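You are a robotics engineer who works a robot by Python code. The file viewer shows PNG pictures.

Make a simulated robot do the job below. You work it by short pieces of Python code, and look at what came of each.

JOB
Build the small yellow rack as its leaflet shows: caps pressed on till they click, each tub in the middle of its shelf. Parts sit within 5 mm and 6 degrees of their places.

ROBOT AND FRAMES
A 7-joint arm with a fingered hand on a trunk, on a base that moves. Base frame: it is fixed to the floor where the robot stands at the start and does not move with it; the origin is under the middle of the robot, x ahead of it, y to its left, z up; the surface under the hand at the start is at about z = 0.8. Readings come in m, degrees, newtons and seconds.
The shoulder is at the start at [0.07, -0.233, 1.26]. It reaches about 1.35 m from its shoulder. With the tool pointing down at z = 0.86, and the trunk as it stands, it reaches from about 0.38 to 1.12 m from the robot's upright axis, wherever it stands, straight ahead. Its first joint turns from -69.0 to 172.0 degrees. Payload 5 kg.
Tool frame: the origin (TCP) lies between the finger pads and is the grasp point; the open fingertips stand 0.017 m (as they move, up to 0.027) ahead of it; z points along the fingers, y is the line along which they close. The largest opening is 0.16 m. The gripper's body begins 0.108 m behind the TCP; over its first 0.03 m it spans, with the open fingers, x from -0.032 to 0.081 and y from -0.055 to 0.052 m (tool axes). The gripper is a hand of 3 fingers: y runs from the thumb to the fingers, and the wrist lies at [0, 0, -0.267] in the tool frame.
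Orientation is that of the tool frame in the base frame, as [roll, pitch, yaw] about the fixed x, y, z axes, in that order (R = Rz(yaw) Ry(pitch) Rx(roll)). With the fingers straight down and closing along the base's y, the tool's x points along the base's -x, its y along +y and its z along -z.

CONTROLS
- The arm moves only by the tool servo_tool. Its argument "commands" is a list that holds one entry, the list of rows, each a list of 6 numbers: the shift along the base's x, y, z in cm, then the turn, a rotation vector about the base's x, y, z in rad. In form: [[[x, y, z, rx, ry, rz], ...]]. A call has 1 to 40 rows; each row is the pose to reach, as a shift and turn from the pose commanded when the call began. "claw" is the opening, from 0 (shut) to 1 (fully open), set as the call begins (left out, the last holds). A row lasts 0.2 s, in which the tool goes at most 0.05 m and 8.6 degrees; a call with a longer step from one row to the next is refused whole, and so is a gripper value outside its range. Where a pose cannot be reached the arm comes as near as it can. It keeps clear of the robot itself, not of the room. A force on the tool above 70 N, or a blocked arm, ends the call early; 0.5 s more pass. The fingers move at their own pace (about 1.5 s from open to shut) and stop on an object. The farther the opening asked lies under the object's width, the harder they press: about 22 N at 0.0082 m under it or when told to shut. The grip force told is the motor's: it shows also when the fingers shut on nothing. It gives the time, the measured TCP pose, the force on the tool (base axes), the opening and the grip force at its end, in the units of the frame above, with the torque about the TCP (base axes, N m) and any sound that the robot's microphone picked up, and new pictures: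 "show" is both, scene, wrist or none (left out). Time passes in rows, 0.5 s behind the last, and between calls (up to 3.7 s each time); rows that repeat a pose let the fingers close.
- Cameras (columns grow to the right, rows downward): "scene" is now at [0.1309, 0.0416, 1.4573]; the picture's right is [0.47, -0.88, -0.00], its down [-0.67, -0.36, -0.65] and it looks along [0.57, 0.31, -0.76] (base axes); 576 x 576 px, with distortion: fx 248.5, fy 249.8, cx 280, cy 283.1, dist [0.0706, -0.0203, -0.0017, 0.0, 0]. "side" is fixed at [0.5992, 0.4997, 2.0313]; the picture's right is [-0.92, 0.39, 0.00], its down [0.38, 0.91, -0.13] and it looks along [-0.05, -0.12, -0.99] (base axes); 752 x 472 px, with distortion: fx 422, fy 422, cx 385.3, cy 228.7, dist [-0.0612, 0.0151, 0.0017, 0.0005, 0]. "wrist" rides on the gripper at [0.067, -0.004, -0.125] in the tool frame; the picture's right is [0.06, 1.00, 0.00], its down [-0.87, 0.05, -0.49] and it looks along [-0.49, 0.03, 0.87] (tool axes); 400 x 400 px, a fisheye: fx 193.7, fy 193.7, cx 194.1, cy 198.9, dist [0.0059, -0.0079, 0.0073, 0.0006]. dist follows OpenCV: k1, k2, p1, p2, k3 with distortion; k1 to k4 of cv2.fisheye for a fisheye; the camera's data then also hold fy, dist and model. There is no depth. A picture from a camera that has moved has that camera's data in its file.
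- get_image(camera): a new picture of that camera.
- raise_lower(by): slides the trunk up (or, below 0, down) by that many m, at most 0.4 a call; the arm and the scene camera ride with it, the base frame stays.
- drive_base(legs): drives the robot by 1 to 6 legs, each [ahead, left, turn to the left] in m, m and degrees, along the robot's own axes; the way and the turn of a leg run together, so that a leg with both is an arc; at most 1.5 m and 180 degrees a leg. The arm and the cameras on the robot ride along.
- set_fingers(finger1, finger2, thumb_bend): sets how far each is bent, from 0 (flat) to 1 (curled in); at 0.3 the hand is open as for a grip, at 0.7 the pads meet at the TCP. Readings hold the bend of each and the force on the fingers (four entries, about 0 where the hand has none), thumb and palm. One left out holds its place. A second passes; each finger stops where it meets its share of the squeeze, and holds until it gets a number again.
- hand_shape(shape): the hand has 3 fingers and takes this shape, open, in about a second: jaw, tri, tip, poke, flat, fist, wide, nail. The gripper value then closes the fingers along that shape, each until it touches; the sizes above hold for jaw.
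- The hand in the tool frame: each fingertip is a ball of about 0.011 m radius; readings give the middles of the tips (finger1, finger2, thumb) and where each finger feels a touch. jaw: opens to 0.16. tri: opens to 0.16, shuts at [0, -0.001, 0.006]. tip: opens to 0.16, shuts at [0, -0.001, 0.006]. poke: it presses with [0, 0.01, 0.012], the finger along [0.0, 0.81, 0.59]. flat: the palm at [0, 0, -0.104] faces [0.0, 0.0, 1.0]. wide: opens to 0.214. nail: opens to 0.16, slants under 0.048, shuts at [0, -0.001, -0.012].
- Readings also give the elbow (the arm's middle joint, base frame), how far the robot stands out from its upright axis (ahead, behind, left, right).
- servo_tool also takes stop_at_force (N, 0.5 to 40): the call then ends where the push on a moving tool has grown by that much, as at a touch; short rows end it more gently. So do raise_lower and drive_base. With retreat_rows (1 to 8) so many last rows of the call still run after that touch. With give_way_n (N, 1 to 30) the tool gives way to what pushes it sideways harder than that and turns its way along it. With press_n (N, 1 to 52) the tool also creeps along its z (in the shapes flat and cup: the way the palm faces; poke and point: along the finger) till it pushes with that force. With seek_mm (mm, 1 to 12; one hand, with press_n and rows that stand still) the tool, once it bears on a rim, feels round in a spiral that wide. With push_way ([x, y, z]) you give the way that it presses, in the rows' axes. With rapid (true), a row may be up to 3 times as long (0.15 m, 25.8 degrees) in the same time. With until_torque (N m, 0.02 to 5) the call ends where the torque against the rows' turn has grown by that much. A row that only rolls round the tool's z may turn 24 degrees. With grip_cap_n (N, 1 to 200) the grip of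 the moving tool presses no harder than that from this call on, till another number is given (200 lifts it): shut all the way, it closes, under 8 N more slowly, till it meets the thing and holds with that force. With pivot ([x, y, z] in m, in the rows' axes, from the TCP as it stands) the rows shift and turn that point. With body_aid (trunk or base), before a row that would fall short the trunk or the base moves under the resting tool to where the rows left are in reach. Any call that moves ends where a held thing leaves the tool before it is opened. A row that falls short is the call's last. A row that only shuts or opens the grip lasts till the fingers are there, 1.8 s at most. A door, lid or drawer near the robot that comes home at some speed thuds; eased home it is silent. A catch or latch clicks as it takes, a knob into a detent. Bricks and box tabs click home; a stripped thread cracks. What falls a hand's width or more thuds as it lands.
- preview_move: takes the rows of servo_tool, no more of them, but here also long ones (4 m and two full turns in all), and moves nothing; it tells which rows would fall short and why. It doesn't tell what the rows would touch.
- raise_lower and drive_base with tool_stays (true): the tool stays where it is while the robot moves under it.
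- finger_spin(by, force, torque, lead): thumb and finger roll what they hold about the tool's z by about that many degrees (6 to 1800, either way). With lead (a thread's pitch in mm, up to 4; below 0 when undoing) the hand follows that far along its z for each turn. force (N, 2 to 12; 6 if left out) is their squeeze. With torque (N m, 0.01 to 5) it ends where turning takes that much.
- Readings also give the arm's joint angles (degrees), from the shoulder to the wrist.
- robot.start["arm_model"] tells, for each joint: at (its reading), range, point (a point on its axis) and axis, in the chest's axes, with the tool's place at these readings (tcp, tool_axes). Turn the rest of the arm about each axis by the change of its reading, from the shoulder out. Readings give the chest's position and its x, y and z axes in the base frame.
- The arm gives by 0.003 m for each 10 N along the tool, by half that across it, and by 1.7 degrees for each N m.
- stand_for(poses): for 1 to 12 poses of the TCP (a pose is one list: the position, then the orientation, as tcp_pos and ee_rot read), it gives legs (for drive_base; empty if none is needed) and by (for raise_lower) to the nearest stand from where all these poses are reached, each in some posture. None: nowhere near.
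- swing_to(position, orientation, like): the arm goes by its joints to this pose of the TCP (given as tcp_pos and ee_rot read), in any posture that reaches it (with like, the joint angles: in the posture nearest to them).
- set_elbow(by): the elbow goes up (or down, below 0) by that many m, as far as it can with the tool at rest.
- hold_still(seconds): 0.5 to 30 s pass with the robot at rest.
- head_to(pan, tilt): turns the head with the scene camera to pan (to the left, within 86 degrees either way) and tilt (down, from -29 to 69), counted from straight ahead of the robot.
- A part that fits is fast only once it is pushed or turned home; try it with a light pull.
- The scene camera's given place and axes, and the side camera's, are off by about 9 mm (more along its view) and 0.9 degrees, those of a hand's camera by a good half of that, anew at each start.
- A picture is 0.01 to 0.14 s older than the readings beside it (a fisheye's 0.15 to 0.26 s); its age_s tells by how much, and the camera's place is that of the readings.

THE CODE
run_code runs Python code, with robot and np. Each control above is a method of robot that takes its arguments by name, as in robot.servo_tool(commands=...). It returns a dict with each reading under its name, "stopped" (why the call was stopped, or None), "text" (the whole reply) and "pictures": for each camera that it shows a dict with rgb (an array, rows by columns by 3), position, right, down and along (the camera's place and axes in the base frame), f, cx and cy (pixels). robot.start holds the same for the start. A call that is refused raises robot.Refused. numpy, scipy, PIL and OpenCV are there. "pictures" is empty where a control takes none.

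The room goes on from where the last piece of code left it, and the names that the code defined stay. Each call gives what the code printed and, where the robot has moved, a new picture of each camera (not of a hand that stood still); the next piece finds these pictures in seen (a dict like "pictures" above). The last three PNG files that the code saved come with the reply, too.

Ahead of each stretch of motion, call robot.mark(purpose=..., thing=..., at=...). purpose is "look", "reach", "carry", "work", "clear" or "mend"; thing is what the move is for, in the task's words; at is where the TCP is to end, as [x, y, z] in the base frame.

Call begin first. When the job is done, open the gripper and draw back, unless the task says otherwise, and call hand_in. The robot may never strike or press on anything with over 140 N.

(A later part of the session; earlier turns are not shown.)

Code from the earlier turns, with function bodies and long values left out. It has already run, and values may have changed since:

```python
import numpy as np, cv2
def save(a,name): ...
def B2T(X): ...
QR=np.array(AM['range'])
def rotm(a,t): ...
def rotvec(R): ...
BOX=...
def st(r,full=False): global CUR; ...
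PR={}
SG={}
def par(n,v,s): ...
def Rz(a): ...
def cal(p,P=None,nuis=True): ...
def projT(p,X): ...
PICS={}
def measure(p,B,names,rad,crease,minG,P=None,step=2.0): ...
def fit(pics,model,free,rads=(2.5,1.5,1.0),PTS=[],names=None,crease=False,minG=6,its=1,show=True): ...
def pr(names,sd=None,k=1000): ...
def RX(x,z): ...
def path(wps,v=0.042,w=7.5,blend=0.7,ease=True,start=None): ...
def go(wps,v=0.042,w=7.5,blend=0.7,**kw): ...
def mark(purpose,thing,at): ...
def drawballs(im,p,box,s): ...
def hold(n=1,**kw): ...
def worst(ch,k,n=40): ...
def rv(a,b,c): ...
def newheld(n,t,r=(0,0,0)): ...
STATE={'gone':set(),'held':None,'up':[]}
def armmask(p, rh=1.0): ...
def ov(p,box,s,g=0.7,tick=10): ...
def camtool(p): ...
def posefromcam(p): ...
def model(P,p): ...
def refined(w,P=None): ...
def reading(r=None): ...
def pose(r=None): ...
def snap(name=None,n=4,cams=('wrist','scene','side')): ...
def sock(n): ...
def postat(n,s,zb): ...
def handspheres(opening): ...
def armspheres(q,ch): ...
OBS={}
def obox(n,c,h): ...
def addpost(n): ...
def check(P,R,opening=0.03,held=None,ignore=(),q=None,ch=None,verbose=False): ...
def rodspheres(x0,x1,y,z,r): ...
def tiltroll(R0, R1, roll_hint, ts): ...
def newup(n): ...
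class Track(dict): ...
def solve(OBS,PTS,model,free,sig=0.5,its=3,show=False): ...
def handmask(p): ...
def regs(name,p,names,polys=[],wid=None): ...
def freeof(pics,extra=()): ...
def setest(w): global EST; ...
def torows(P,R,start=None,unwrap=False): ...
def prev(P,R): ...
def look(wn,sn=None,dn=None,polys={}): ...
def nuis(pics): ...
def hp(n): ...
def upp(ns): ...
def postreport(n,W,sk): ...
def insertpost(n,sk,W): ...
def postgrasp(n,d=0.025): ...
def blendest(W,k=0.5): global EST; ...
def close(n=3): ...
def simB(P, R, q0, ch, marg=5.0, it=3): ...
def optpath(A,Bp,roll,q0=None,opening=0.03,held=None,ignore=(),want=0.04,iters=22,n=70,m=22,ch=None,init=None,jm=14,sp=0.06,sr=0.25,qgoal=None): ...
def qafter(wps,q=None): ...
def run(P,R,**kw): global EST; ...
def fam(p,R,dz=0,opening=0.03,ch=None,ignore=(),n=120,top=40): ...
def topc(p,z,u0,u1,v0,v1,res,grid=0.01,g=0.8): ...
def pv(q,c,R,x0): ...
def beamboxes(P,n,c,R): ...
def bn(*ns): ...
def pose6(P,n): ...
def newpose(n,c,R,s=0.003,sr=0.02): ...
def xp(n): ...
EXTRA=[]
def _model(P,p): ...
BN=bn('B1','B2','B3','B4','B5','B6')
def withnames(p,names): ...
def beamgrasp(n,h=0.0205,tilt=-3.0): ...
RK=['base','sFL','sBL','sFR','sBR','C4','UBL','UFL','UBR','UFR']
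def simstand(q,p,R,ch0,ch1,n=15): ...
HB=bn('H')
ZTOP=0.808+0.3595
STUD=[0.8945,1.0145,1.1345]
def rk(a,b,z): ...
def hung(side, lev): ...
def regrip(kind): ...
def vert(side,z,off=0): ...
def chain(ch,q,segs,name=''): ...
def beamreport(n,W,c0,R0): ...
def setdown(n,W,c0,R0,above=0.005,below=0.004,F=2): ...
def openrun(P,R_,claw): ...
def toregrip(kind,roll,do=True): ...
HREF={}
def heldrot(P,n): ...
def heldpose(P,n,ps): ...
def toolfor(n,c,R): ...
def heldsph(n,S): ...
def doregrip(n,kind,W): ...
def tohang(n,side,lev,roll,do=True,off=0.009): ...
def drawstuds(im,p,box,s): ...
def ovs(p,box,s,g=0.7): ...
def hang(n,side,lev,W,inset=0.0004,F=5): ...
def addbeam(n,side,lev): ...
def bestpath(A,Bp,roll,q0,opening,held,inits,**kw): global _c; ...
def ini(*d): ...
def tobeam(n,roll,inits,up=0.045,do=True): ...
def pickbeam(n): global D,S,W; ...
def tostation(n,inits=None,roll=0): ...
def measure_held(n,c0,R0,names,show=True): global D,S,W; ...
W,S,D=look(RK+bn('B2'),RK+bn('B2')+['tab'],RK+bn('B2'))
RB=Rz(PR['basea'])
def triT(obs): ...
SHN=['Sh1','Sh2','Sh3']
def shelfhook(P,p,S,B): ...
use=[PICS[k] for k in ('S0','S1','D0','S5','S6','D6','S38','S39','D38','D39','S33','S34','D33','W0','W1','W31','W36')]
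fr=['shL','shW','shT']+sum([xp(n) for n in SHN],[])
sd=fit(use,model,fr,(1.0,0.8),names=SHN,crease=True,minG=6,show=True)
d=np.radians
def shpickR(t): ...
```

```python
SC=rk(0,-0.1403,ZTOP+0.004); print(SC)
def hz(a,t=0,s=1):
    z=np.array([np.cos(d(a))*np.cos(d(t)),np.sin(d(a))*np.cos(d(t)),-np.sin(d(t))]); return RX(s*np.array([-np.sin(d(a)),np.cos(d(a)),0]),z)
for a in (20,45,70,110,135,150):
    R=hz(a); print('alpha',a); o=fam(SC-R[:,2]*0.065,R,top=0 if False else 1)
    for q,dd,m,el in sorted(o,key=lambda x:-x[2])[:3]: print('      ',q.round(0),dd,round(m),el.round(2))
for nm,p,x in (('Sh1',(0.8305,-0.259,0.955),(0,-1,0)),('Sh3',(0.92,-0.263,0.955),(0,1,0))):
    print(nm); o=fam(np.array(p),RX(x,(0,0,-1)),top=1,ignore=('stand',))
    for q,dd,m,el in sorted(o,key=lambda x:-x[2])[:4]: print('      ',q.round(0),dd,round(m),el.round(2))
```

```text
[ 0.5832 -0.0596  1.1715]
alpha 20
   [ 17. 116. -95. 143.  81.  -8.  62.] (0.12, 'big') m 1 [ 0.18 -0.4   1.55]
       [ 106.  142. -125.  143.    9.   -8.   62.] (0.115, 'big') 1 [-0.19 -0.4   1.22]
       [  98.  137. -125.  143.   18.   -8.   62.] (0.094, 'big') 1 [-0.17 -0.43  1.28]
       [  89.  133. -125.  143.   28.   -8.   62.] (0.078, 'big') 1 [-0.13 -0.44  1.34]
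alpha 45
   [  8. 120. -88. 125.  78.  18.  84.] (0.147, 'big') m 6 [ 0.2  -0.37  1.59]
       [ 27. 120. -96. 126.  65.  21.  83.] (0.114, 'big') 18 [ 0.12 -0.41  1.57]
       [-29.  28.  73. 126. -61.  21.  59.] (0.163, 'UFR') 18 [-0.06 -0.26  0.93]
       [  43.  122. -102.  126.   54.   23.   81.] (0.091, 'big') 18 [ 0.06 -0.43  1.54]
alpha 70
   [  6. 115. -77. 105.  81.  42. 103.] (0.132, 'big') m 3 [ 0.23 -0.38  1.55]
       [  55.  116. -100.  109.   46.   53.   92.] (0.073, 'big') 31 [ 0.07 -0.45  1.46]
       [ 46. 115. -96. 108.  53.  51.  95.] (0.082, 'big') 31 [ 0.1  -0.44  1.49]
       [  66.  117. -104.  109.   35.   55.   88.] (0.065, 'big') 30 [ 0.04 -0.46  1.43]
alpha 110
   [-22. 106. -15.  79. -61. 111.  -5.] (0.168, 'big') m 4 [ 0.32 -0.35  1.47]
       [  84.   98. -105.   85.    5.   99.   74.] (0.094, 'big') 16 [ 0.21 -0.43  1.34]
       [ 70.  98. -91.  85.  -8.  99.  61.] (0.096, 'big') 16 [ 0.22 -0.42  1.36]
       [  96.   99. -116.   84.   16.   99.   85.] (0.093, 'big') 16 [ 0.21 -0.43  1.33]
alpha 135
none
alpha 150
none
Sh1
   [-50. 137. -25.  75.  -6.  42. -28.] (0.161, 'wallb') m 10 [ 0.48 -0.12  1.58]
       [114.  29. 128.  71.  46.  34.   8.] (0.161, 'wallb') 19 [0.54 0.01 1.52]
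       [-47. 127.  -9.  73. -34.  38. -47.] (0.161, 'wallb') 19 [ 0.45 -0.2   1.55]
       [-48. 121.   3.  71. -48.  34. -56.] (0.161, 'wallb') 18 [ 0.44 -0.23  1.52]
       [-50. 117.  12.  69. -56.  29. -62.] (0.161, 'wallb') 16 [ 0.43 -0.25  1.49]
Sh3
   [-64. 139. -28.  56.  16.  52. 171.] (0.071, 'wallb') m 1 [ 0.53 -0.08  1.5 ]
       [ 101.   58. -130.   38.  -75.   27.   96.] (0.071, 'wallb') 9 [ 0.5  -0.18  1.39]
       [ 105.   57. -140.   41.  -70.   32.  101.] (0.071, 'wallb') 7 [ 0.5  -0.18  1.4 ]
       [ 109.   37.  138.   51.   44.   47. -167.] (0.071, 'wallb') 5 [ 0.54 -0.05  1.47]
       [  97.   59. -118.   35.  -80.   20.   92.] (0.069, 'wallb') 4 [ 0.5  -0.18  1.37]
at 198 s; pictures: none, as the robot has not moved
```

```python
SHS=np.array([[x,y,0,0.005] for x in np.linspace(-0.123,0.123,9) for y in np.linspace(-0.076,0.076,5) if abs(x)>0.12 or abs(y)>0.07 or abs(y)<0.01])
def shobs():
    for n in SHN:
        OBS.pop(n,None)
        if n not in STATE['gone']:
            c,R=pose6(PR,n); obox(n,c,(0.011,0.127,0.08))
shobs()
TAU=15;LAM=5
def shgrasp(n,depth=0.017,off=0.02,gap=0.0025,w=0.016):
    c,R=pose6(PR,n); L,Up,N=R.T   # long axis (+v), up, normal (+u)
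    z=-Up*np.cos(d(TAU))-L*np.sin(d(TAU)); x=np.cross(-N,z); Rg=RX(x,z); Rg=rotm(L,-d(LAM))@Rg
    tip=c+L*off+Up*(0.08-depth)+N*(0.004+gap+0.011)
    return tip-Rg@[0,-(w/2+0.012),0.0045],Rg
g,Rg=shgrasp('Sh1'); print(g,Rg.round(3))
def toshelf(n,roll,inits,up=0.045,do=True,claw=0.19):
    p,R=pose(); g,Rg=shgrasp(n); h=g+[0,0,0.055]
    pre=[(p+[0,0,up],R,0.03)] if up else []
    mid=bestpath(pre[0][:2] if up else (p,R),(h,Rg),roll,qafter(pre) if up else None,0.03,None,inits,iters=25,n=70,m=16,want=0.03,sp=0.04,sr=0.15)
    P,R_=path(pre+mid,w=8.2); check(P[1:],R_[1:],0.03); ok=prev(P,R_)
    if ok and do: mark('reach','shelf',g); return openrun(P,R_,claw)
    return P,R_
P,R_=toshelf('Sh1',0,[ini((0.06,0,0.04),(0.05,0.03,0.05),(0.02,0.02,0.04)),ini((0.03,0,0.08),(0.03,0,0.1),(0,0,0.06))],do=False)
print(P.round(3))
```

```text
[ 0.8294 -0.2374  0.953 ] [[-0.073 -0.995  0.063]
 [-0.963  0.054 -0.263]
 [ 0.258 -0.08  -0.963]]
costs [0.87, 0.87]
rows 13 ik True margin (14, 2) qend [-42. 130.  -4.  82. -49.  22. -42.] elbow [ 0.44 -0.18  1.59]
   [(('hand', 'hB2'), (0.006, 0)), (('hand', 'Sh1'), (0.021, 12)), (('hand', 'Sh2'), (0.028, 12)), (('hand', 'UBR'), (0.029, 5)), (('hand', 'Sh3'), (0.054, 12))]
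every row is in reach
[[ 0.658  0.079  0.901]
 [ 0.659  0.078  0.921]
 [ 0.671  0.074  0.945]
 [ 0.699  0.062  0.964]
 [ 0.729  0.042  0.978]
 [ 0.754  0.014  0.987]
 [ 0.774 -0.019  0.994]
 [ 0.789 -0.055  0.998]
 [ 0.8   -0.092  1.004]
 [ 0.81  -0.129  1.013]
 [ 0.819 -0.167  1.019]
 [ 0.826 -0.204  1.018]
 [ 0.829 -0.231  1.011]
 [ 0.829 -0.237  1.008]]
at 198 s; pictures: scene, wrist, side
```

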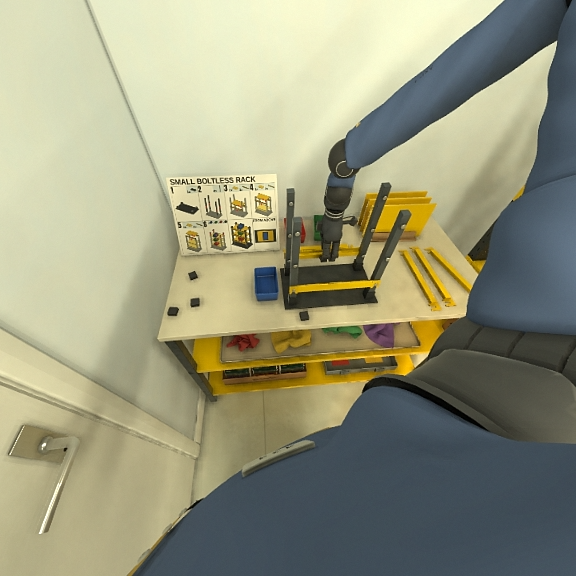

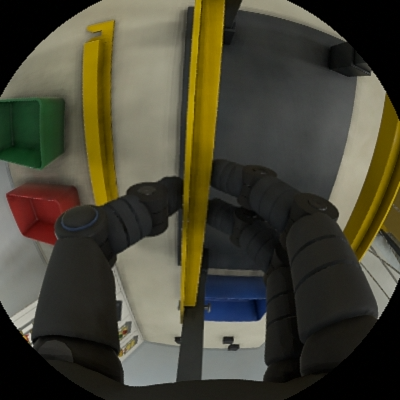

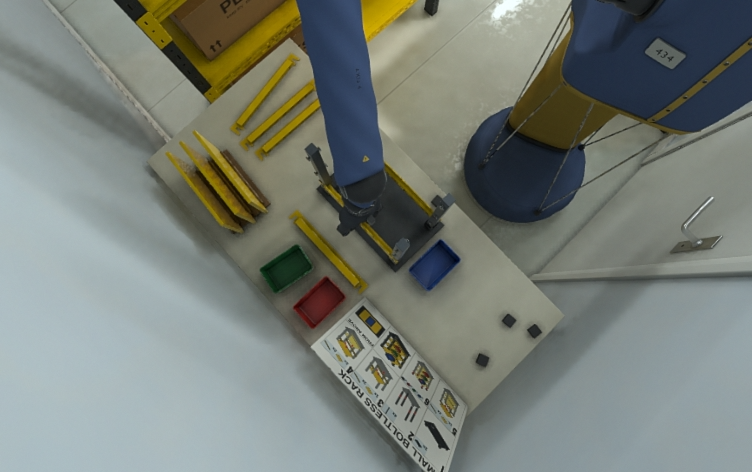

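```python
ALS=21.0   # heading of the shelf's short axis on the station
def shstation():
    e=np.array([np.cos(d(ALS)),np.sin(d(ALS)),0]); Up=-e; N=np.array([0,0,-1.0]); L=np.cross(Up,N)
    return rk(0,-0.1403,ZTOP+0.004),np.array([L,Up,N]).T
def shfinal(lev):
    Up=-RB[:,0]; N=np.array([0,0,-1.0]); L=np.cross(Up,N)
    return rk(0,0,STUD[lev]+0.007+0.004),np.array([L,Up,N]).T
cS,RS=shstation(); print(cS,RS.round(2)); print(shfinal(0))
c,R=pose6(PR,'Sh1'); g,Rg=shgrasp('Sh1'); HREF['Sh1']=Rg.T@R; newheld('Sh1',Rg.T@(c-g))
tp=toolfor('Sh1',cS,RS); print(tp[0],tp[1].round(2))
q0=qafter([(p,r) for p,r in zip(P,R_)]+[(g,Rg),(g+[0,0,0.05],Rg)]); print(q0.round(0))
HS_=heldsph('Sh1',SHS); STATE['gone'].add('Sh1'); shobs(); STATE['gone'].discard('Sh1')
A=(g+[-0.004,0,0.05],Rg); Bp=(tp[0]+[0,0,0.04],tp[1])
ts=np.linspace(0,1,5)
for roll in (140,): 
    mid=bestpath(A,Bp,roll,q0,0.01,HS_,[ini((0,0,0.1),(0,-0.03,0.12),(0,-0.03,0.06)),ini((-0.05,0,0.05),(-0.08,-0.06,0.1),(-0.05,-0.06,0.06))],iters=25,n=70,m=22,want=0.035,sp=0.04,sr=0.15)
    P2,R2=path(mid+[tp],w=8.2,start=A); q1=check(P2,R2,0.01,HS_,q=q0,verbose=True)
    cc=np.array([heldpose(PR,'Sh1',(p,r))[0]-p for p,r in zip(P2,R2)]); print('lever about y',np.array([np.cross(a,[0,0,-1])@r[:,1] for a,r in zip(cc,R2)]).round(3))
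shobs()
```

```text
[ 0.5832 -0.0596  1.1715] [[ 0.36 -0.93  0.  ]
 [-0.93 -0.36  0.  ]
 [ 0.   -0.   -1.  ]]
(array([0.5819, 0.0807, 0.9055]), array([[ 0.0092, -1.    ,  0.    ],
       [-1.    , -0.0092,  0.    ],
       [ 0.    , -0.    , -1.    ]]))
[ 0.5295 -0.1028  1.1743] [[-0.59  0.08  0.81]
 [ 0.81  0.03  0.59]
 [ 0.02  1.   -0.08]]
[-43. 130.  -4.  82. -49.  21. -42.]
costs [2.36, 2.33]
0 [ 0.82  -0.235  1.008] [-41. 129.  -4.  83. -49.  20. -41.] True (0.019, 'held', 'stand') [ 0.43 -0.19  1.59]
1 [ 0.803 -0.227  1.026] [-34. 126.  -5.  87. -50.  19. -37.] True (0.028, 'held', 'stand') [ 0.4  -0.22  1.6 ]
2 [ 0.783 -0.217  1.043] [-25. 122.  -8.  92. -51.  17. -32.] True (0.04, 'held', 'Sh2') [ 0.36 -0.27  1.6 ]
3 [ 0.767 -0.21   1.056] [-16. 118. -11.  96. -52.  15. -27.] True (0.044, 'held', 'Sh2') [ 0.32 -0.31  1.59]
4 [ 0.754 -0.205  1.067] [ -6. 115. -16.  99. -52.  13. -22.] True (0.047, 'held', 'Sh2') [ 0.29 -0.34  1.57]
5 [ 0.743 -0.201  1.076] [  5. 113. -23. 101. -51.  12. -17.] True (0.048, 'held', 'Sh2') [ 0.25 -0.37  1.55]
6 [ 0.735 -0.199  1.085] [ 15. 112. -31. 104. -47.  12. -12.] True (0.051, 'held', 'Sh2') [ 0.22 -0.39  1.54]
7 [ 0.729 -0.199  1.095] [ 23. 113. -39. 106. -42.  12.  -6.] True (0.059, 'held', 'Sh2') [ 0.19 -0.4   1.54]
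8 [ 0.725 -0.2    1.106] [ 29. 114. -46. 107. -37.  12.   0.] True (0.066, 'held', 'Sh2') [ 0.16 -0.41  1.54]
9 [ 0.722 -0.202  1.119] [ 34. 116. -52. 109. -32.  12.   6.] True (0.073, 'held', 'Sh2') [ 0.14 -0.41  1.54]
10 [ 0.72  -0.206  1.134] [ 39. 117. -57. 110. -26.  12.  12.] True (0.08, 'held', 'Sh2') [ 0.12 -0.42  1.54]
11 [ 0.719 -0.21   1.151] [ 44. 118. -62. 111. -22.  13.  18.] True (0.086, 'held', 'Sh2') [ 0.09 -0.43  1.53]
12 [ 0.718 -0.214  1.171] [ 48. 120. -66. 111. -17.  13.  24.] True (0.089, 'arm', 'big') [ 0.07 -0.43  1.53]
13 [ 0.717 -0.219  1.192] [ 52. 121. -69. 112. -13.  13.  30.] True (0.085, 'arm', 'big') [ 0.05 -0.44  1.52]
14 [ 0.715 -0.222  1.214] [ 56. 122. -72. 112. -10.  13.  36.] True (0.081, 'arm', 'big') [ 0.03 -0.44  1.51]
15 [ 0.71  -0.225  1.237] [ 60. 123. -75. 113.  -7.  14.  42.] True (0.071, 'held', 'UBR') [ 0.01 -0.44  1.5 ]
16 [ 0.702 -0.224  1.258] [ 63. 124. -77. 114.  -4.  14.  49.] True (0.055, 'held', 'UBR') [-0.01 -0.45  1.48]
17 [ 0.689 -0.219  1.275] [ 67. 125. -80. 116.  -2.  14.  55.] True (0.036, 'held', 'UBR') [-0.03 -0.45  1.47]
18 [ 0.67  -0.208  1.284] [ 70. 127. -83. 118.   1.  14.  62.] True (0.033, 'held', 'UBR') [-0.05 -0.45  1.46]
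19 [ 0.645 -0.192  1.284] [ 74. 129. -86. 122.   3.  14.  68.] True (0.048, 'held', 'UBR') [-0.07 -0.45  1.44]
20 [ 0.615 -0.17   1.274] [ 76. 131. -91. 125.   6.  13.  73.] True (0.061, 'held', 'UFR') [-0.1  -0.45  1.43]
21 [ 0.585 -0.147  1.257] [ 78. 133. -95. 129.   8.  13.  76.] True (0.06, 'held', 'UFR') [-0.11 -0.44  1.42]
22 [ 0.557 -0.125  1.236] [  80.  134. -100.  132.   10.   13.   78.] True (0.052, 'held', 'UFR') [-0.13 -0.44  1.41]
23 [ 0.536 -0.108  1.21 ] [  81.  135. -105.  134.   13.   13.   78.] True (0.031, 'hand', 'UFR') [-0.14 -0.44  1.4 ]
24 [ 0.53  -0.103  1.182] [  82.  134. -110.  134.   15.   13.   76.] True (0.007, 'held', 'UBR') [-0.13 -0.44  1.39]
25 [ 0.53  -0.103  1.174] [  82.  134. -111.  134.   15.   13.   75.] True (-0.001, 'held', 'UBR') [-0.13 -0.44  1.38]
rows 26 ik True margin (10, 4) qend [  82.  134. -111.  134.   15.   13.   75.] elbow [-0.13 -0.44  1.38]
   [(('held', 'UBR'), (-0.001, 25)), (('held', 'UFR'), (-0.001, 25)), (('hand', 'UFR'), (0.015, 25)), (('held', 'stand'), (0.019, 0)), (('held', 'Sh2'), (0.028, 0)), (('hand', 'Sh2'), (0.035, 0)), (('held', 'table'), (0.059, 0))]
lever about y [-0.02  -0.015 -0.009 -0.002  0.005  0.013  0.02   0.027  0.033  0.038  0.043  0.047  0.049  0.05   0.05   0.048  0.045  0.04   0.034  0.026  0.018  0.011
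  0.004 -0.001 -0.002 -0.002]
at 198 s; pictures: none, as the robot has not moved
```

```python
g,Rg=shgrasp('Sh1'); mark('reach','shelf',g); r=openrun(P,R_,0.19)
```

```text
t 202.7 tcpT [ 0.8282 -0.2356  1.0088] rot [-175.1, -14.8, -73.4] F [ 0.2  0.7 -0.1] M [0.01 0.03 0.  ] w 0.0305 g 0.1 q [-41.2, 130.1, -4.9, 82.7, -48.4, 21.1, -42.1] chz 1.3541 stopped None
at 203 s; pictures: scene, wrist, side
```

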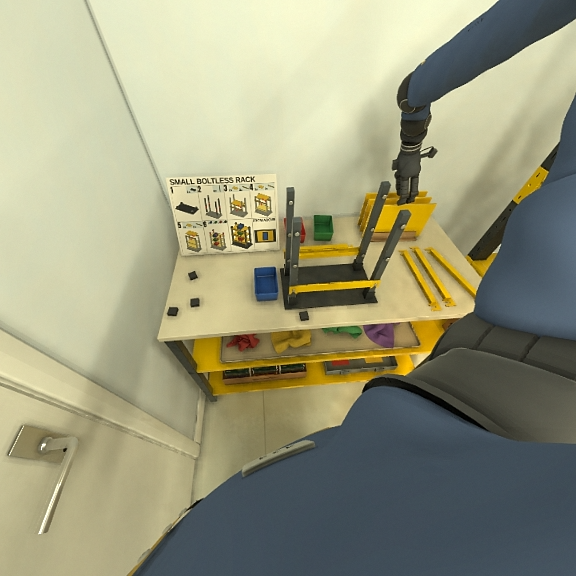

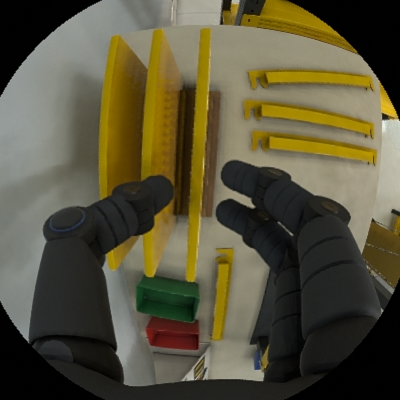

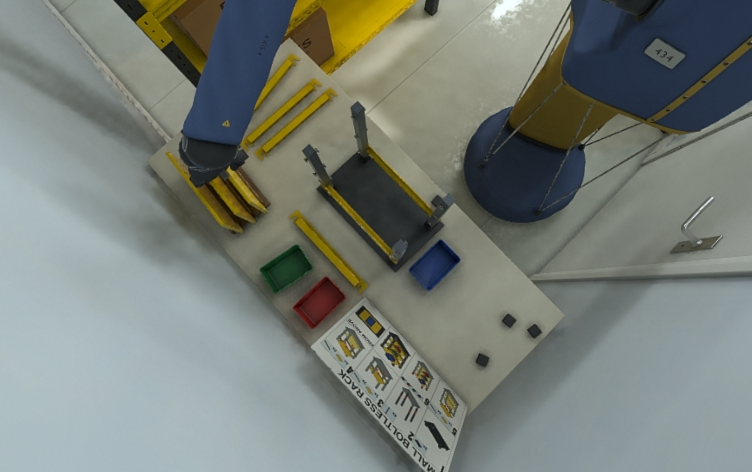

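```python
print(RK,HB,BN)
HB2=HB+[k for k in model(PR,{'cam':'x','S':STATE,'pose':pose()}) if k.startswith('B2') or k.startswith('B1')]
W,S,D=look(SHN+BN+['tab'],RK+HB2+SHN+['tab'],RK+HB2+SHN)
fr=nuis([W,S]); sd=fit([W,S],model,fr,(3,2,1.5),show=False,minG=10,crease=True)
use2=[W,S,D]+use
fr=nuis([W])+['shL','shW','shT']+sum([xp(n) for n in SHN],[])
old={id(p):p.get('names') for p in use}
for p in use: p['names']=SHN
sd=fit(use2,model,fr,(1.5,1.0,0.8),crease=True,minG=6,show=True); pr(fr,sd)
for p in use: p['names']=old[id(p)]
print(refined(W)[0],pose()[0])
save(drawballs(ov(W,(80,10,380,310),4,0.9),W,(80,10,380,310),4),'a.png')
```

```text
['base', 'sFL', 'sBL', 'sFR', 'sBR', 'C4', 'UBL', 'UFL', 'UBR', 'UFR'] ['H', 'Hl', 'Hp', 'Hm'] ['B1', 'B1l', 'B1p', 'B1m', 'B2', 'B2l', 'B2p', 'B2m', 'B3', 'B3l', 'B3p', 'B3m', 'B4', 'B4l', 'B4p', 'B4m', 'B5', 'B5l', 'B5p', 'B5m', 'B6', 'B6l', 'B6p', 'B6m']
n 7278 mad 0.158
n 6887 mad 0.126
n 6575 mad 0.109
W40_0=-1.4±0.2  W40_1=-1.9±0.3  W40_2=2.1±0.3  W40_3=-1.1±0.8  W40_4=-0.9±0.8  W40_5=0.2±0.5  shL=253.0±0.3  shW=158.1±0.5  shT=9.0±0.1  Sh1x0=830.8±0.1  Sh1x1=-259.0±0.2  Sh1x2=887.3±0.3  Sh1x3=0.2±1.6  Sh1x4=4.4±1.8  Sh1x5=4.3±0.8  Sh2x0=875.3±0.2  Sh2x1=-260.7±0.3  Sh2x2=887.8±0.3  Sh2x3=-0.3±1.6  Sh2x4=6.8±2.5  Sh2x5=2.8±1.1  Sh3x0=920.3±0.2  Sh3x1=-264.3±0.3  Sh3x2=887.4±0.3  Sh3x3=0.1±1.7  Sh3x4=2.2±2.8  Sh3x5=3.8±1.4
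[ 0.83   -0.2358  1.0068] [ 0.8294 -0.2374  1.008 ]
at 203 s; pictures: a.png
```

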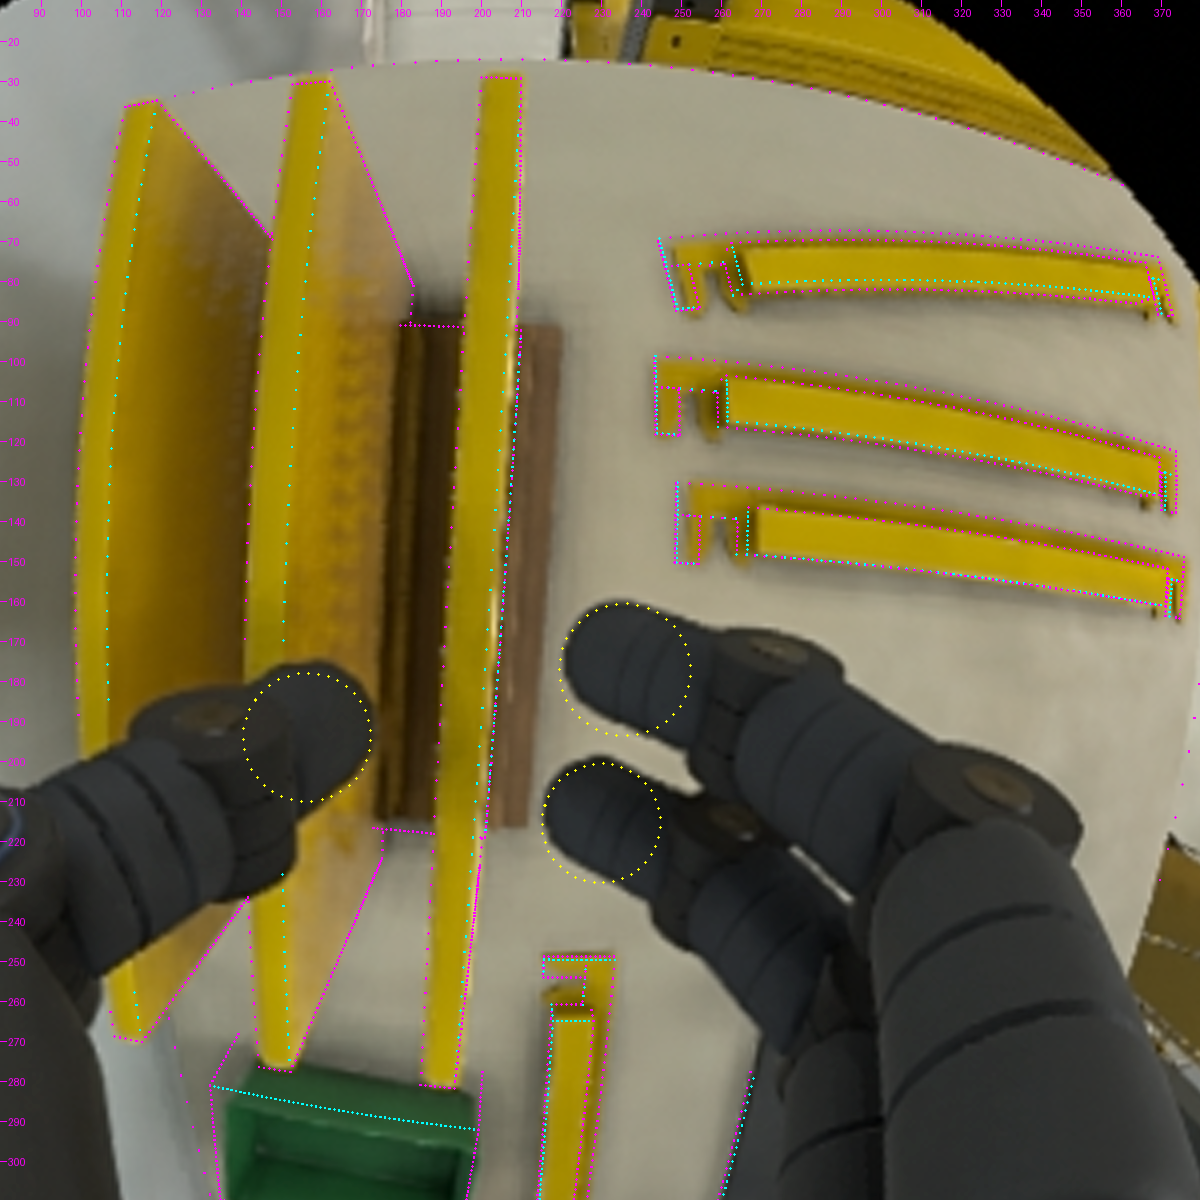

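```python
for n in ('B3','B4','B5','B6'):
    for k in 'uva': SG[n+k]=(PR[n+k],0.004 if k!='a' else 0.02)
fr=[n+k for n in ('B3','B4','B5') for k in 'uva']; sd=fit([W],model,fr,(4,3,2,1.2),show=False,minG=10); pr(fr,sd)
def shgrasp(n,depth=0.0165,off=0.02,gap=0.003,w=0.017):
    c,R=pose6(PR,n); L,Up,N=R.T   # long axis (+v), up, normal (+u)
    z=-Up*np.cos(d(TAU))-L*np.sin(d(TAU)); x=np.cross(-N,z); Rg=RX(x,z); Rg=rotm(L,-d(LAM))@Rg
    tip=c+L*off+Up*(PR['shW']/2-depth)+N*(0.0045+gap+0.011)
    return tip-Rg@[0,-(w/2+0.012),0.0045],Rg
def gripshelf(n,W):
    blendest(W,0.9); g,Rg=shgrasp(n); mark('reach','shelf',g)
    r=go([(g+[0,0,0.032],Rg,0.012),(g+[0,0,0.014],Rg,0.009)],claw=0.106); print(r['fingertips'])
    r=go([(g,Rg)],v=0.004,blend=0,stop_at_force=2.5); print(r.get('touch'))
    return g,Rg,r
g,Rg,r=gripshelf('Sh1',W)
if not r['stopped']: r=close(1); print(r['fingertips'])
```

```text
B3u=593.4±0.7  B3v=-284.7±0.2  B3a=2.0±2.0  B4u=607.7±0.6  B4v=-340.2±0.2  B4a=13.0±2.2  B5u=599.7±0.8  B5v=-424.1±0.3  B5a=201.6±2.6
t 204.7 tcpT [ 0.8279 -0.2401  0.969 ] rot [-175.2, -15.3, -73.4] F [ 0.2 -0.1  0.9] M [-0.03  0.01  0.01] w 0.0157 g 0.1 q [-45.3, 129.3, -3.6, 82.0, -46.4, 19.3, -41.0] chz 1.3541 stopped None
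   reading-est [-0.002  -0.0024  0.0025] 0.37
[[0.0152, 0.0189, 0.0068], [-0.015, 0.018, 0.006], [-0.0003, -0.0199, 0.0043]]
t 205.8 tcpT [ 0.827  -0.2391  0.9544] rot [-175.3, -15.3, -73.4] F [0.3 0.4 0.4] M [-0.01  0.03 -0.01] w 0.0157 g 0.1 q [-46.7, 129.0, -3.1, 81.7, -45.7, 18.8, -40.7] chz 1.3541 stopped None
   reading-est [-0.0029 -0.0013  0.0019] 0.4
None
t 206.9 tcpT [ 0.8282 -0.2395  0.9542] rot [-175.3, -15.3, -73.4] F [-1.1  0.4 -0.5] M [-0.    0.05  0.  ] w 0.0054 g 22.7 q [-46.8, 129.0, -3.0, 81.6, -45.7, 18.9, -40.7] chz 1.354 stopped None
   mean force [-0.06, -0.02, 0.15]
  touch [[0.0159, 0.0038, 0.0069], [-0.0152, 0.0049, 0.0063], [0.0002, -0.005, 0.0034]] [10.4, 10.2, 0.0, 0.0, 20.3, 0.0]
[[0.0145, 0.0123, 0.0058], [-0.0146, 0.0131, 0.0058], [0.0002, -0.0143, 0.0035]]
at 207 s; pictures: scene, wrist, side
```

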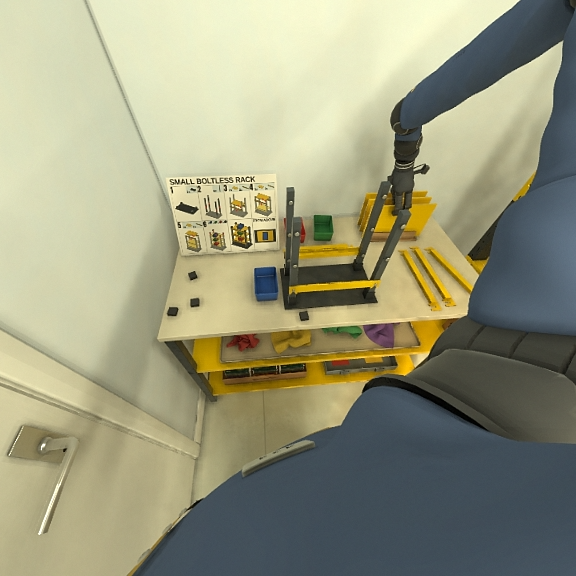

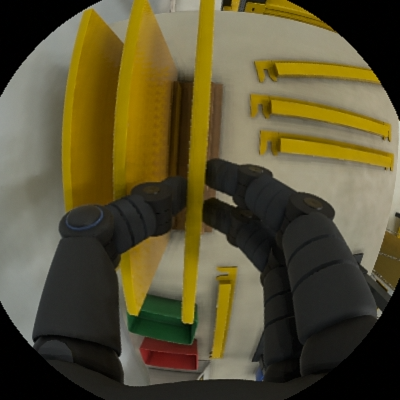

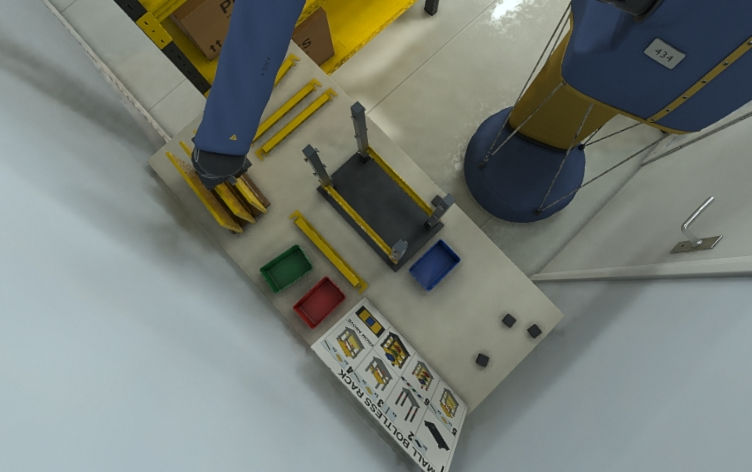

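```python
def tookshelf(n):
    p,R=pose(); c,Rs=pose6(PR,n); STATE['gone'].add(n); STATE['held']=n; HREF[n]=R.T@Rs; newheld(n,R.T@(c-p)); SG[n+'h3']=(0,0.15); SG[n+'h1']=(PR[n+'h1'],0.01); shobs()
tookshelf('Sh1')
p,R=pose(); cS,RS=shstation(); mark('carry','shelf',toolfor('Sh1',cS,RS)[0])
P,R_=path([(p+[0,0,0.012],R,0.006),(p+[0,0,0.048],R,0.014)]); P=np.vstack([P,P[-1:],P[-1:]]); R_=np.concatenate([R_,R_[-1:],R_[-1:]])
r=run(P,R_); print(r['touch'],r['finger forces'],r['torque'])
```

```text
t 209.0 tcpT [ 0.8287 -0.2389  1.0021] rot [-175.3, -15.2, -73.5] F [ 0.7  0.4 -2.2] M [ 0.06 -0.01  0.  ] w 0.0051 g 22.7 q [-42.1, 130.1, -4.9, 82.4, -48.0, 20.9, -42.0] chz 1.354 stopped None
   mean force [0.35, 0.14, -2.34]
[[0.0152, 0.0041, 0.0065], [-0.0144, 0.0052, 0.0058], [-0.0004, -0.0051, 0.0035]] [9.9, 10.4, 0.1, 0.0, 20.2, 0.0] [0.06, 0.01, 0.0]
at 209 s; pictures: scene, wrist, side
```

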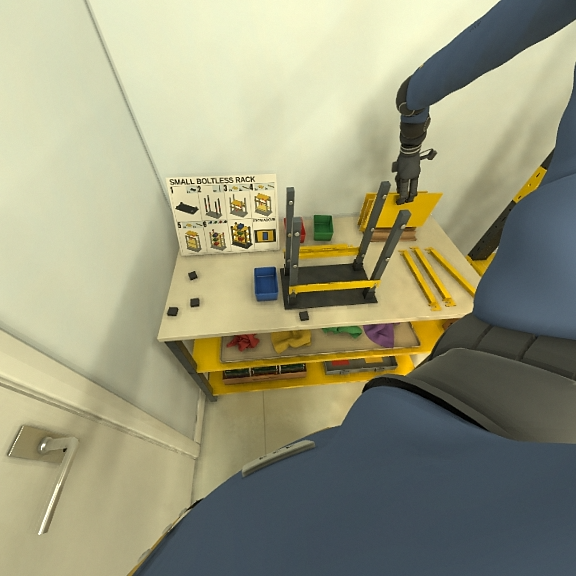

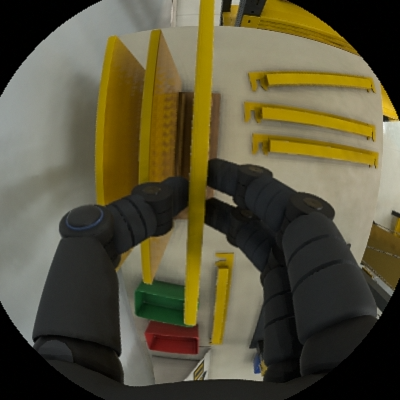

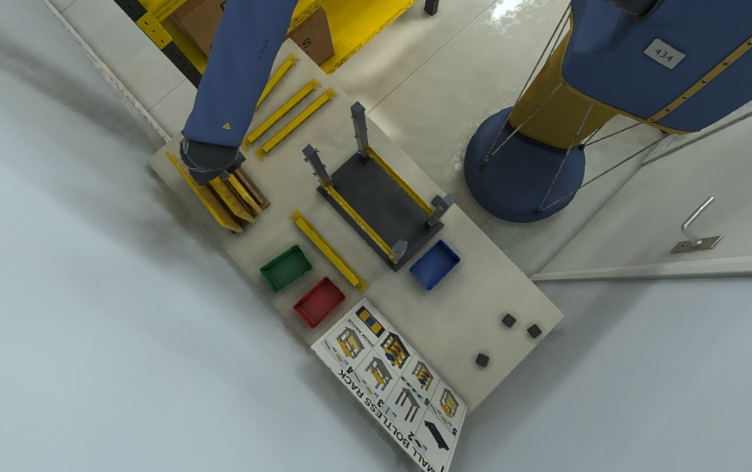

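```python
_tiltroll=tiltroll if '_tiltroll' not in globals() else _tiltroll
def tiltroll(R0,R1,roll_hint,ts):
    if callable(roll_hint): return [roll_hint(t) for t in ts]
    return _tiltroll(R0,R1,roll_hint,ts)
def sm(t,a,b): x=np.clip((t-a)/(b-a),0,1); return x
def measure_shelf(n,c0,R0,names,show=True,rads=(6,4,3,2,1.5,1.0)):
    global W,S,D
    W,S,D=look(names+['H'],names+['tab','H'],names+['H']); fr=nuis([W,S])+hp(n)
    sd=fit([W,S,D],model,fr,rads,show=False,minG=10,crease=True); pr(fr,sd)
    c,R=heldpose(PR,n,refined(W)); print('tool',refined(W)[0].round(4),'rd',reading()[0].round(4),'est',pose()[0].round(4)); print('shelf-target mm',(RB.T@(c-c0)*1000).round(1),'rot deg',np.degrees(RB.T@rotvec(R@R0.T)).round(2))
def shtostation(n,do=True,up=0.04,t0=0.35,t1=0.85):
    p,R=pose(); cS,RS=shstation(); c,R0=heldpose(PR,n,(p,R)); Hr=heldrot(PR,n); tp=toolfor(n,cS+[0,0,up],RS)
    L=R0[:,0].copy(); L[2]=0; L/=np.linalg.norm(L); R1=rotm(L,np.pi/2)@R0
    psi=np.arctan2(RS[1,0],RS[0,0])-np.arctan2(L[1],L[0]); psi=(psi+np.pi*1.5)%(2*np.pi)-np.pi*1.5; dR=rotvec(RS@(Rz(psi)@R1).T); print('psi',np.degrees(psi),np.degrees(dR).round(1))
    f=lambda t: rv(*(dR*t))@Rz(psi*(0.12*t+0.88*sm(t,0.06,t1)))@rotm(L,np.pi/2*(0.1*t+0.9*sm(t,t0,1)))@R0@Hr.T
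    HS_=heldsph(n,SHS)
    mid=bestpath((p,R),tp,f,None,0.01,HS_,[ini((-0.03,0,0.05),(0,-0.03,0.1),(0,-0.03,0.08)),ini((-0.07,0,0.05),(-0.08,-0.08,0.08),(-0.05,-0.06,0.06))],iters=25,n=70,m=24,want=0.04,sp=0.04,sr=0.0)
    P,R_=path(mid,w=8.0); check(P,R_,0.01,HS_); ok=prev(P,R_)
    print('lever y',np.array([np.cross(heldpose(PR,n,(a,r))[0]-a,[0,0,-1])@r[:,1] for a,r in zip(P,R_)]).round(3)[::3])
    if ok and do: mark('carry','shelf',tp[0]-[0,0,up]); return run(P,R_)
    return P,R_
measure_shelf('Sh1',*shstation(),['Sh2','Sh3']+BN,rads=(3,2,1.5,1))
P,R_=shtostation('Sh1',do=False); print(P.round(3))
```

```text
W41_0=0.0±0.2  W41_1=-1.3±0.3  W41_2=0.1±0.2  W41_3=0.9±1.0  W41_4=-0.2±0.8  W41_5=-0.7±0.5  S41_0=-0.0±0.5  S41_1=-0.0±0.4  S41_2=-0.4±0.4  S41_3=0.4±0.5  S41_4=0.5±0.5  S41_5=-0.2±0.6  Sh1h0=12.7±0.8  Sh1h1=1.7±0.2  Sh1h2=65.9±0.9  Sh1h3=2.0±2.2  Sh1h4=-11.4±9.7  Sh1h5=35.2±1.6
tool [ 0.8298 -0.2395  1.    ] rd [ 0.8287 -0.2389  1.0021] est [ 0.8299 -0.2378  1.0005]
shelf-target mm [ 246.2 -211.9 -231.7] rot deg [-114.77  -15.86  112.46]
psi -154.1285650355027 [ 0.1 -0.3  0.8]
costs [3.25, 3.26]
rows 28 ik True margin (3, 5) qend [ 105.  139. -106.  134.  -11.   14.   75.] elbow [-0.17 -0.42  1.24]
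   [(('held', 'stand'), (0.022, 0)), (('held', 'Sh2'), (0.022, 0)), (('hand', 'Sh2'), (0.031, 0)), (('hand', 'UFR'), (0.036, 27)), (('held', 'UBR'), (0.038, 17)), (('held', 'UFR'), (0.039, 27)), (('arm', 'big'), (0.059, 22))]
every row is in reach
lever y [-0.029 -0.029 -0.029 -0.029 -0.027 -0.024 -0.019 -0.013 -0.005 -0.   ]
[[ 0.824 -0.236  1.005]
 [ 0.805 -0.231  1.024]
 [ 0.787 -0.228  1.045]
 [ 0.772 -0.228  1.065]
 [ 0.757 -0.229  1.087]
 [ 0.744 -0.231  1.11 ]
 [ 0.732 -0.233  1.133]
 [ 0.722 -0.235  1.157]
 [ 0.713 -0.237  1.179]
 [ 0.706 -0.238  1.199]
 [ 0.7   -0.238  1.218]
 [ 0.694 -0.237  1.235]
 [ 0.69  -0.236  1.251]
 [ 0.686 -0.233  1.266]
 [ 0.682 -0.23   1.28 ]
 [ 0.679 -0.226  1.291]
 [ 0.675 -0.22   1.301]
 [ 0.671 -0.214  1.308]
 [ 0.667 -0.206  1.313]
 [ 0.661 -0.198  1.316]
 [ 0.655 -0.189  1.315]
 [ 0.647 -0.179  1.312]
 [ 0.635 -0.167  1.304]
 [ 0.617 -0.152  1.289]
 [ 0.592 -0.135  1.266]
 [ 0.564 -0.121  1.24 ]
 [ 0.543 -0.111  1.22 ]
 [ 0.538 -0.109  1.215]]
at 209 s; pictures: scene, wrist, side
```

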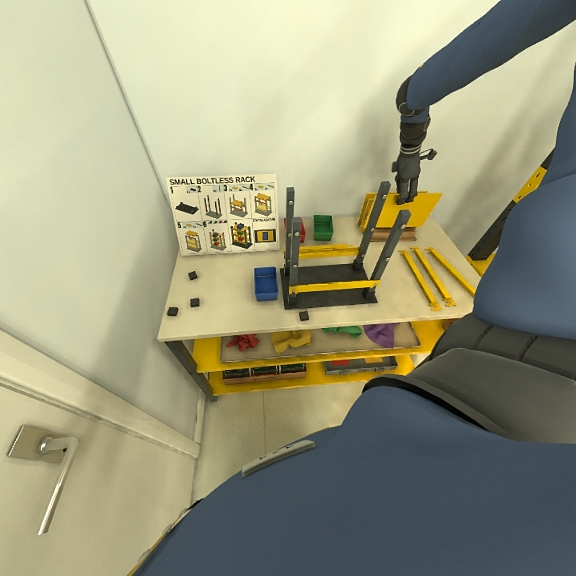

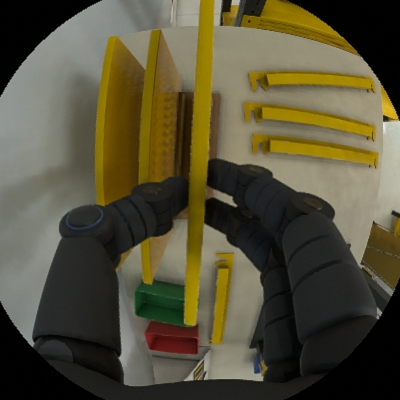

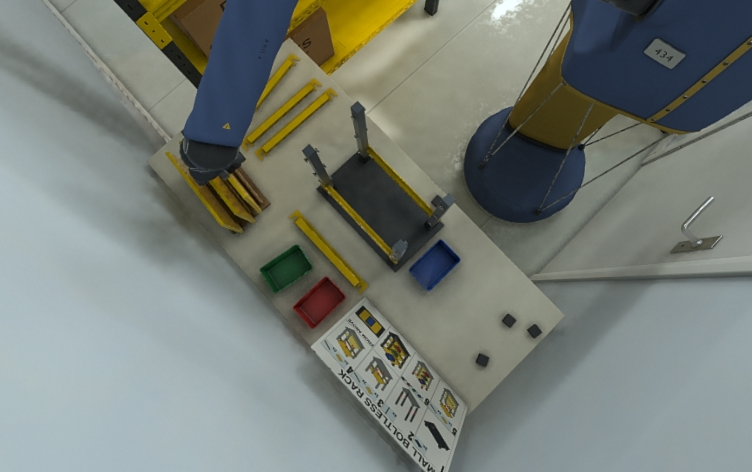

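```python
save(ov(W,(120,0,280,340),3,0.9),'a.png'); save(ov(S,(345,160,460,255),9,0.9),'b.png'); save(ov(D,(150,115,280,245),7,0.8),'c.png')
print([SG['Sh1h%d'%i] for i in range(6)])
```

```text
[(0.0036064963823873456, 0.004), (0.0033818049098218203, 0.01), (0.06831443836674256, 0.004), (0, 0.15), (0.0, 0.05), (0.0, 0.05)]
at 209 s; pictures: a.png, b.png, c.png
```

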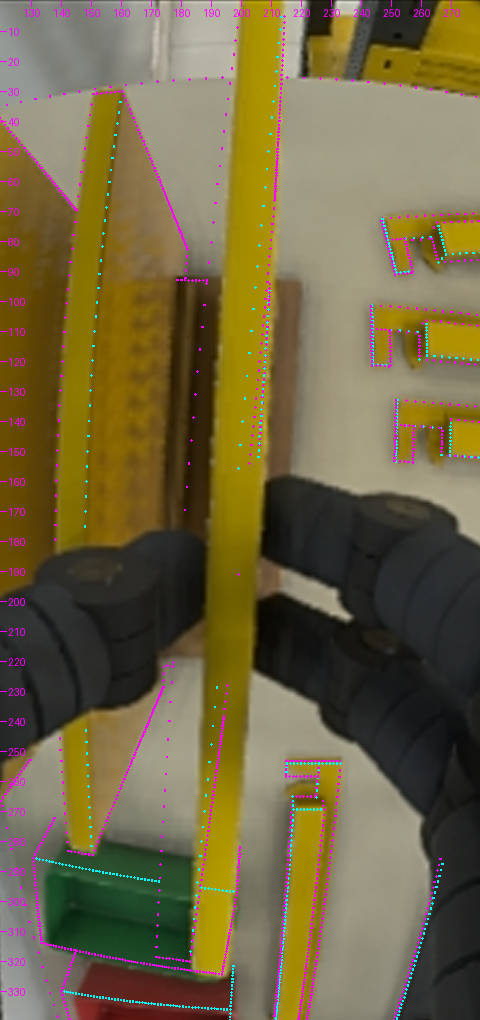

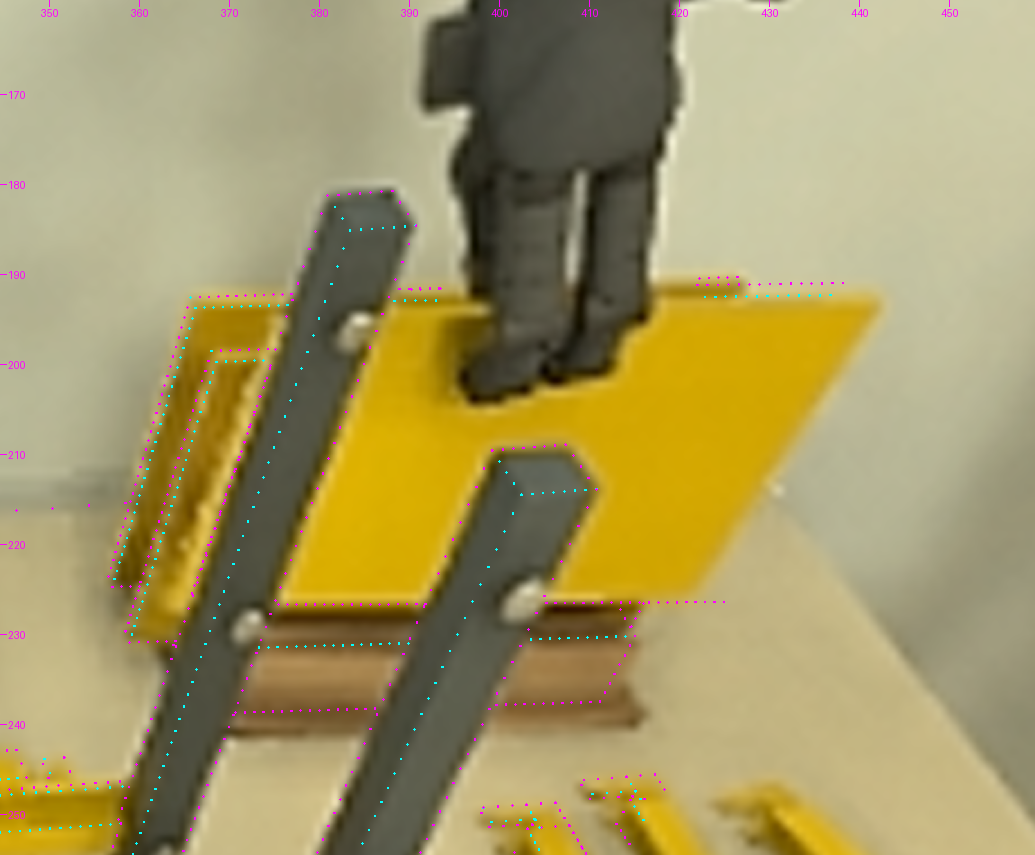

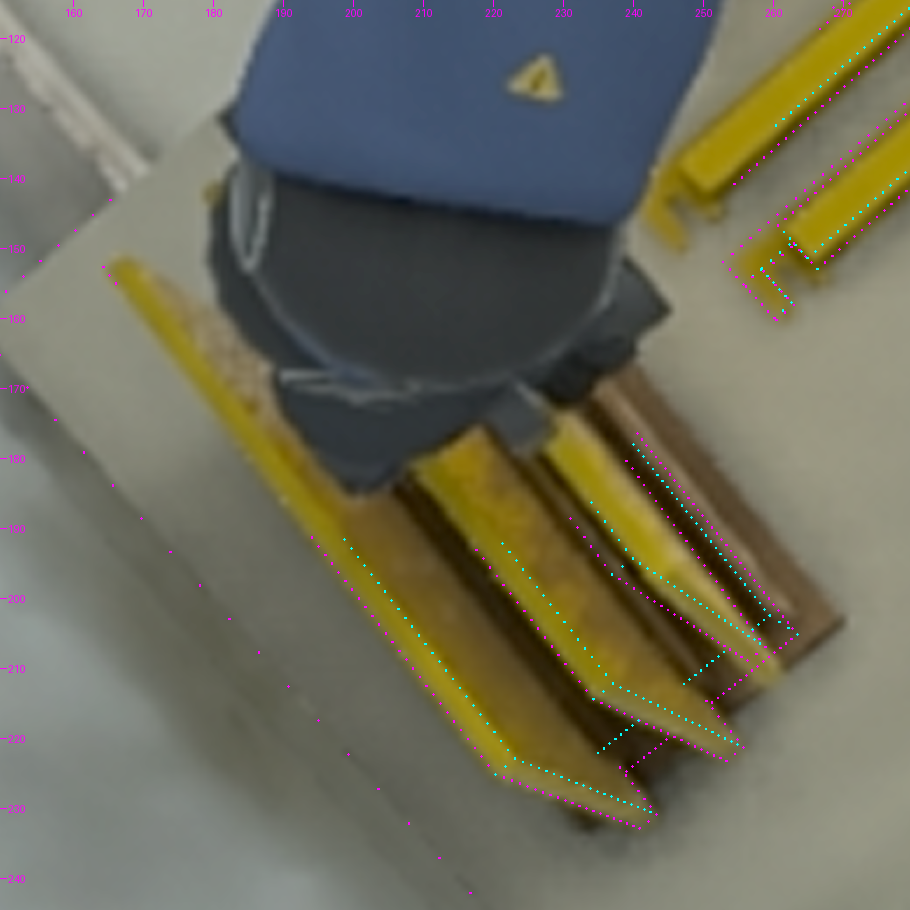

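```python
HN={}
HN['Sh1']=(np.array([SG['Sh1h%d'%i][0] for i in range(3)]),HREF['Sh1'].copy())
def sethn(n,rx,ry=0,rz=0,piv=np.array([0,-0.0006,0.005])):
    t0,R0=HN[n]; Q=rv(rx,ry,rz); HREF[n]=Q@R0; t=piv+Q@(t0-piv); N=HREF[n][:,2]; t=t-N*((t-piv)@N)
    for i in range(3): par(f'{n}h{i}',t[i],0.003); par(f'{n}h{i+3}',0,0.03)
def score(pics,names,rad=1.2):
    s=0
    for p in pics:
        B=model(PR,p); q=cal(p)
        for n,l,uv,nr,w in measure(p,B,names,rad,True,10):
            c,R,h=B[n]; e=((projT(q,c+(l*h)@R.T)-uv)*nr).sum(1); s+=(w*np.exp(-(e/0.8)**2)).sum()
    return s
def fitheld(n,c0,R0,names,rng_=np.arange(-22,22.1,1.0),ry=(0,)):
    for p,k in ((W,names),(S,names+['tab']),(D,names)): p['names']=k
    fit([W,S],model,nuis([W,S]),(3,2,1.5),show=False,minG=10)
    sc=[]
    for a in rng_:
        for b in ry: sethn(n,d(a),d(b)); sc.append((score([W,S,D],['H']),a,b))
    sc.sort(reverse=True); print([(round(s),a,b) for s,a,b in sc[:5]]); sethn(n,d(sc[0][1]),d(sc[0][2]))
    for p in (W,S,D): p['names']=p['names']+['H']
    fr=nuis([W,S])+hp(n); sd=fit([W,S,D],model,fr,(2.5,2,1.5,1.0,1.0),show=False,minG=10,crease=True); pr(fr,sd)
    c,R=heldpose(PR,n,refined(W)); print('tool',refined(W)[0].round(4),'rd',reading()[0].round(4),'est',pose()[0].round(4)); print('shelf-target mm',(RB.T@(c-c0)*1000).round(1),'rot deg',np.degrees(RB.T@rotvec(R@R0.T)).round(2))
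def measure_shelf(n,c0,R0,names,**kw):
    global W,S,D
    W,S,D=look(names,names+['tab'],names); fitheld(n,c0,R0,names,**kw)
fitheld('Sh1',*shstation(),['Sh2','Sh3']+BN,rng_=np.arange(-10,10.1,1))
save(ov(W,(120,0,280,340),3,0.9),'a.png'); save(ov(S,(345,160,460,255),9,0.9),'b.png'); save(ov(D,(150,115,280,245),7,0.8),'c.png')
```

```text
[(77, np.float64(6.0), 0), (72, np.float64(-1.0), 0), (66, np.float64(4.0), 0), (62, np.float64(7.0), 0), (58, np.float64(-10.0), 0)]
W41_0=-0.1±0.2  W41_1=-1.4±0.3  W41_2=0.4±0.2  W41_3=0.9±1.0  W41_4=0.3±0.8  W41_5=-0.6±0.5  S41_0=-0.0±0.5  S41_1=0.0±0.4  S41_2=-0.5±0.4  S41_3=0.6±0.5  S41_4=0.7±0.5  S41_5=-0.6±0.6  Sh1h0=7.7±0.9  Sh1h1=-0.1±0.1  Sh1h2=66.0±0.5  Sh1h3=-15.6±1.0  Sh1h4=-50.8±7.8  Sh1h5=16.1±0.7
tool [ 0.8299 -0.2395  0.9998] rd [ 0.8287 -0.2389  1.0021] est [ 0.8299 -0.2378  1.0005]
shelf-target mm [ 248.5 -207.2 -233.1] rot deg [-119.08  -21.01  108.44]
at 209 s; pictures: a.png, b.png, c.png
```

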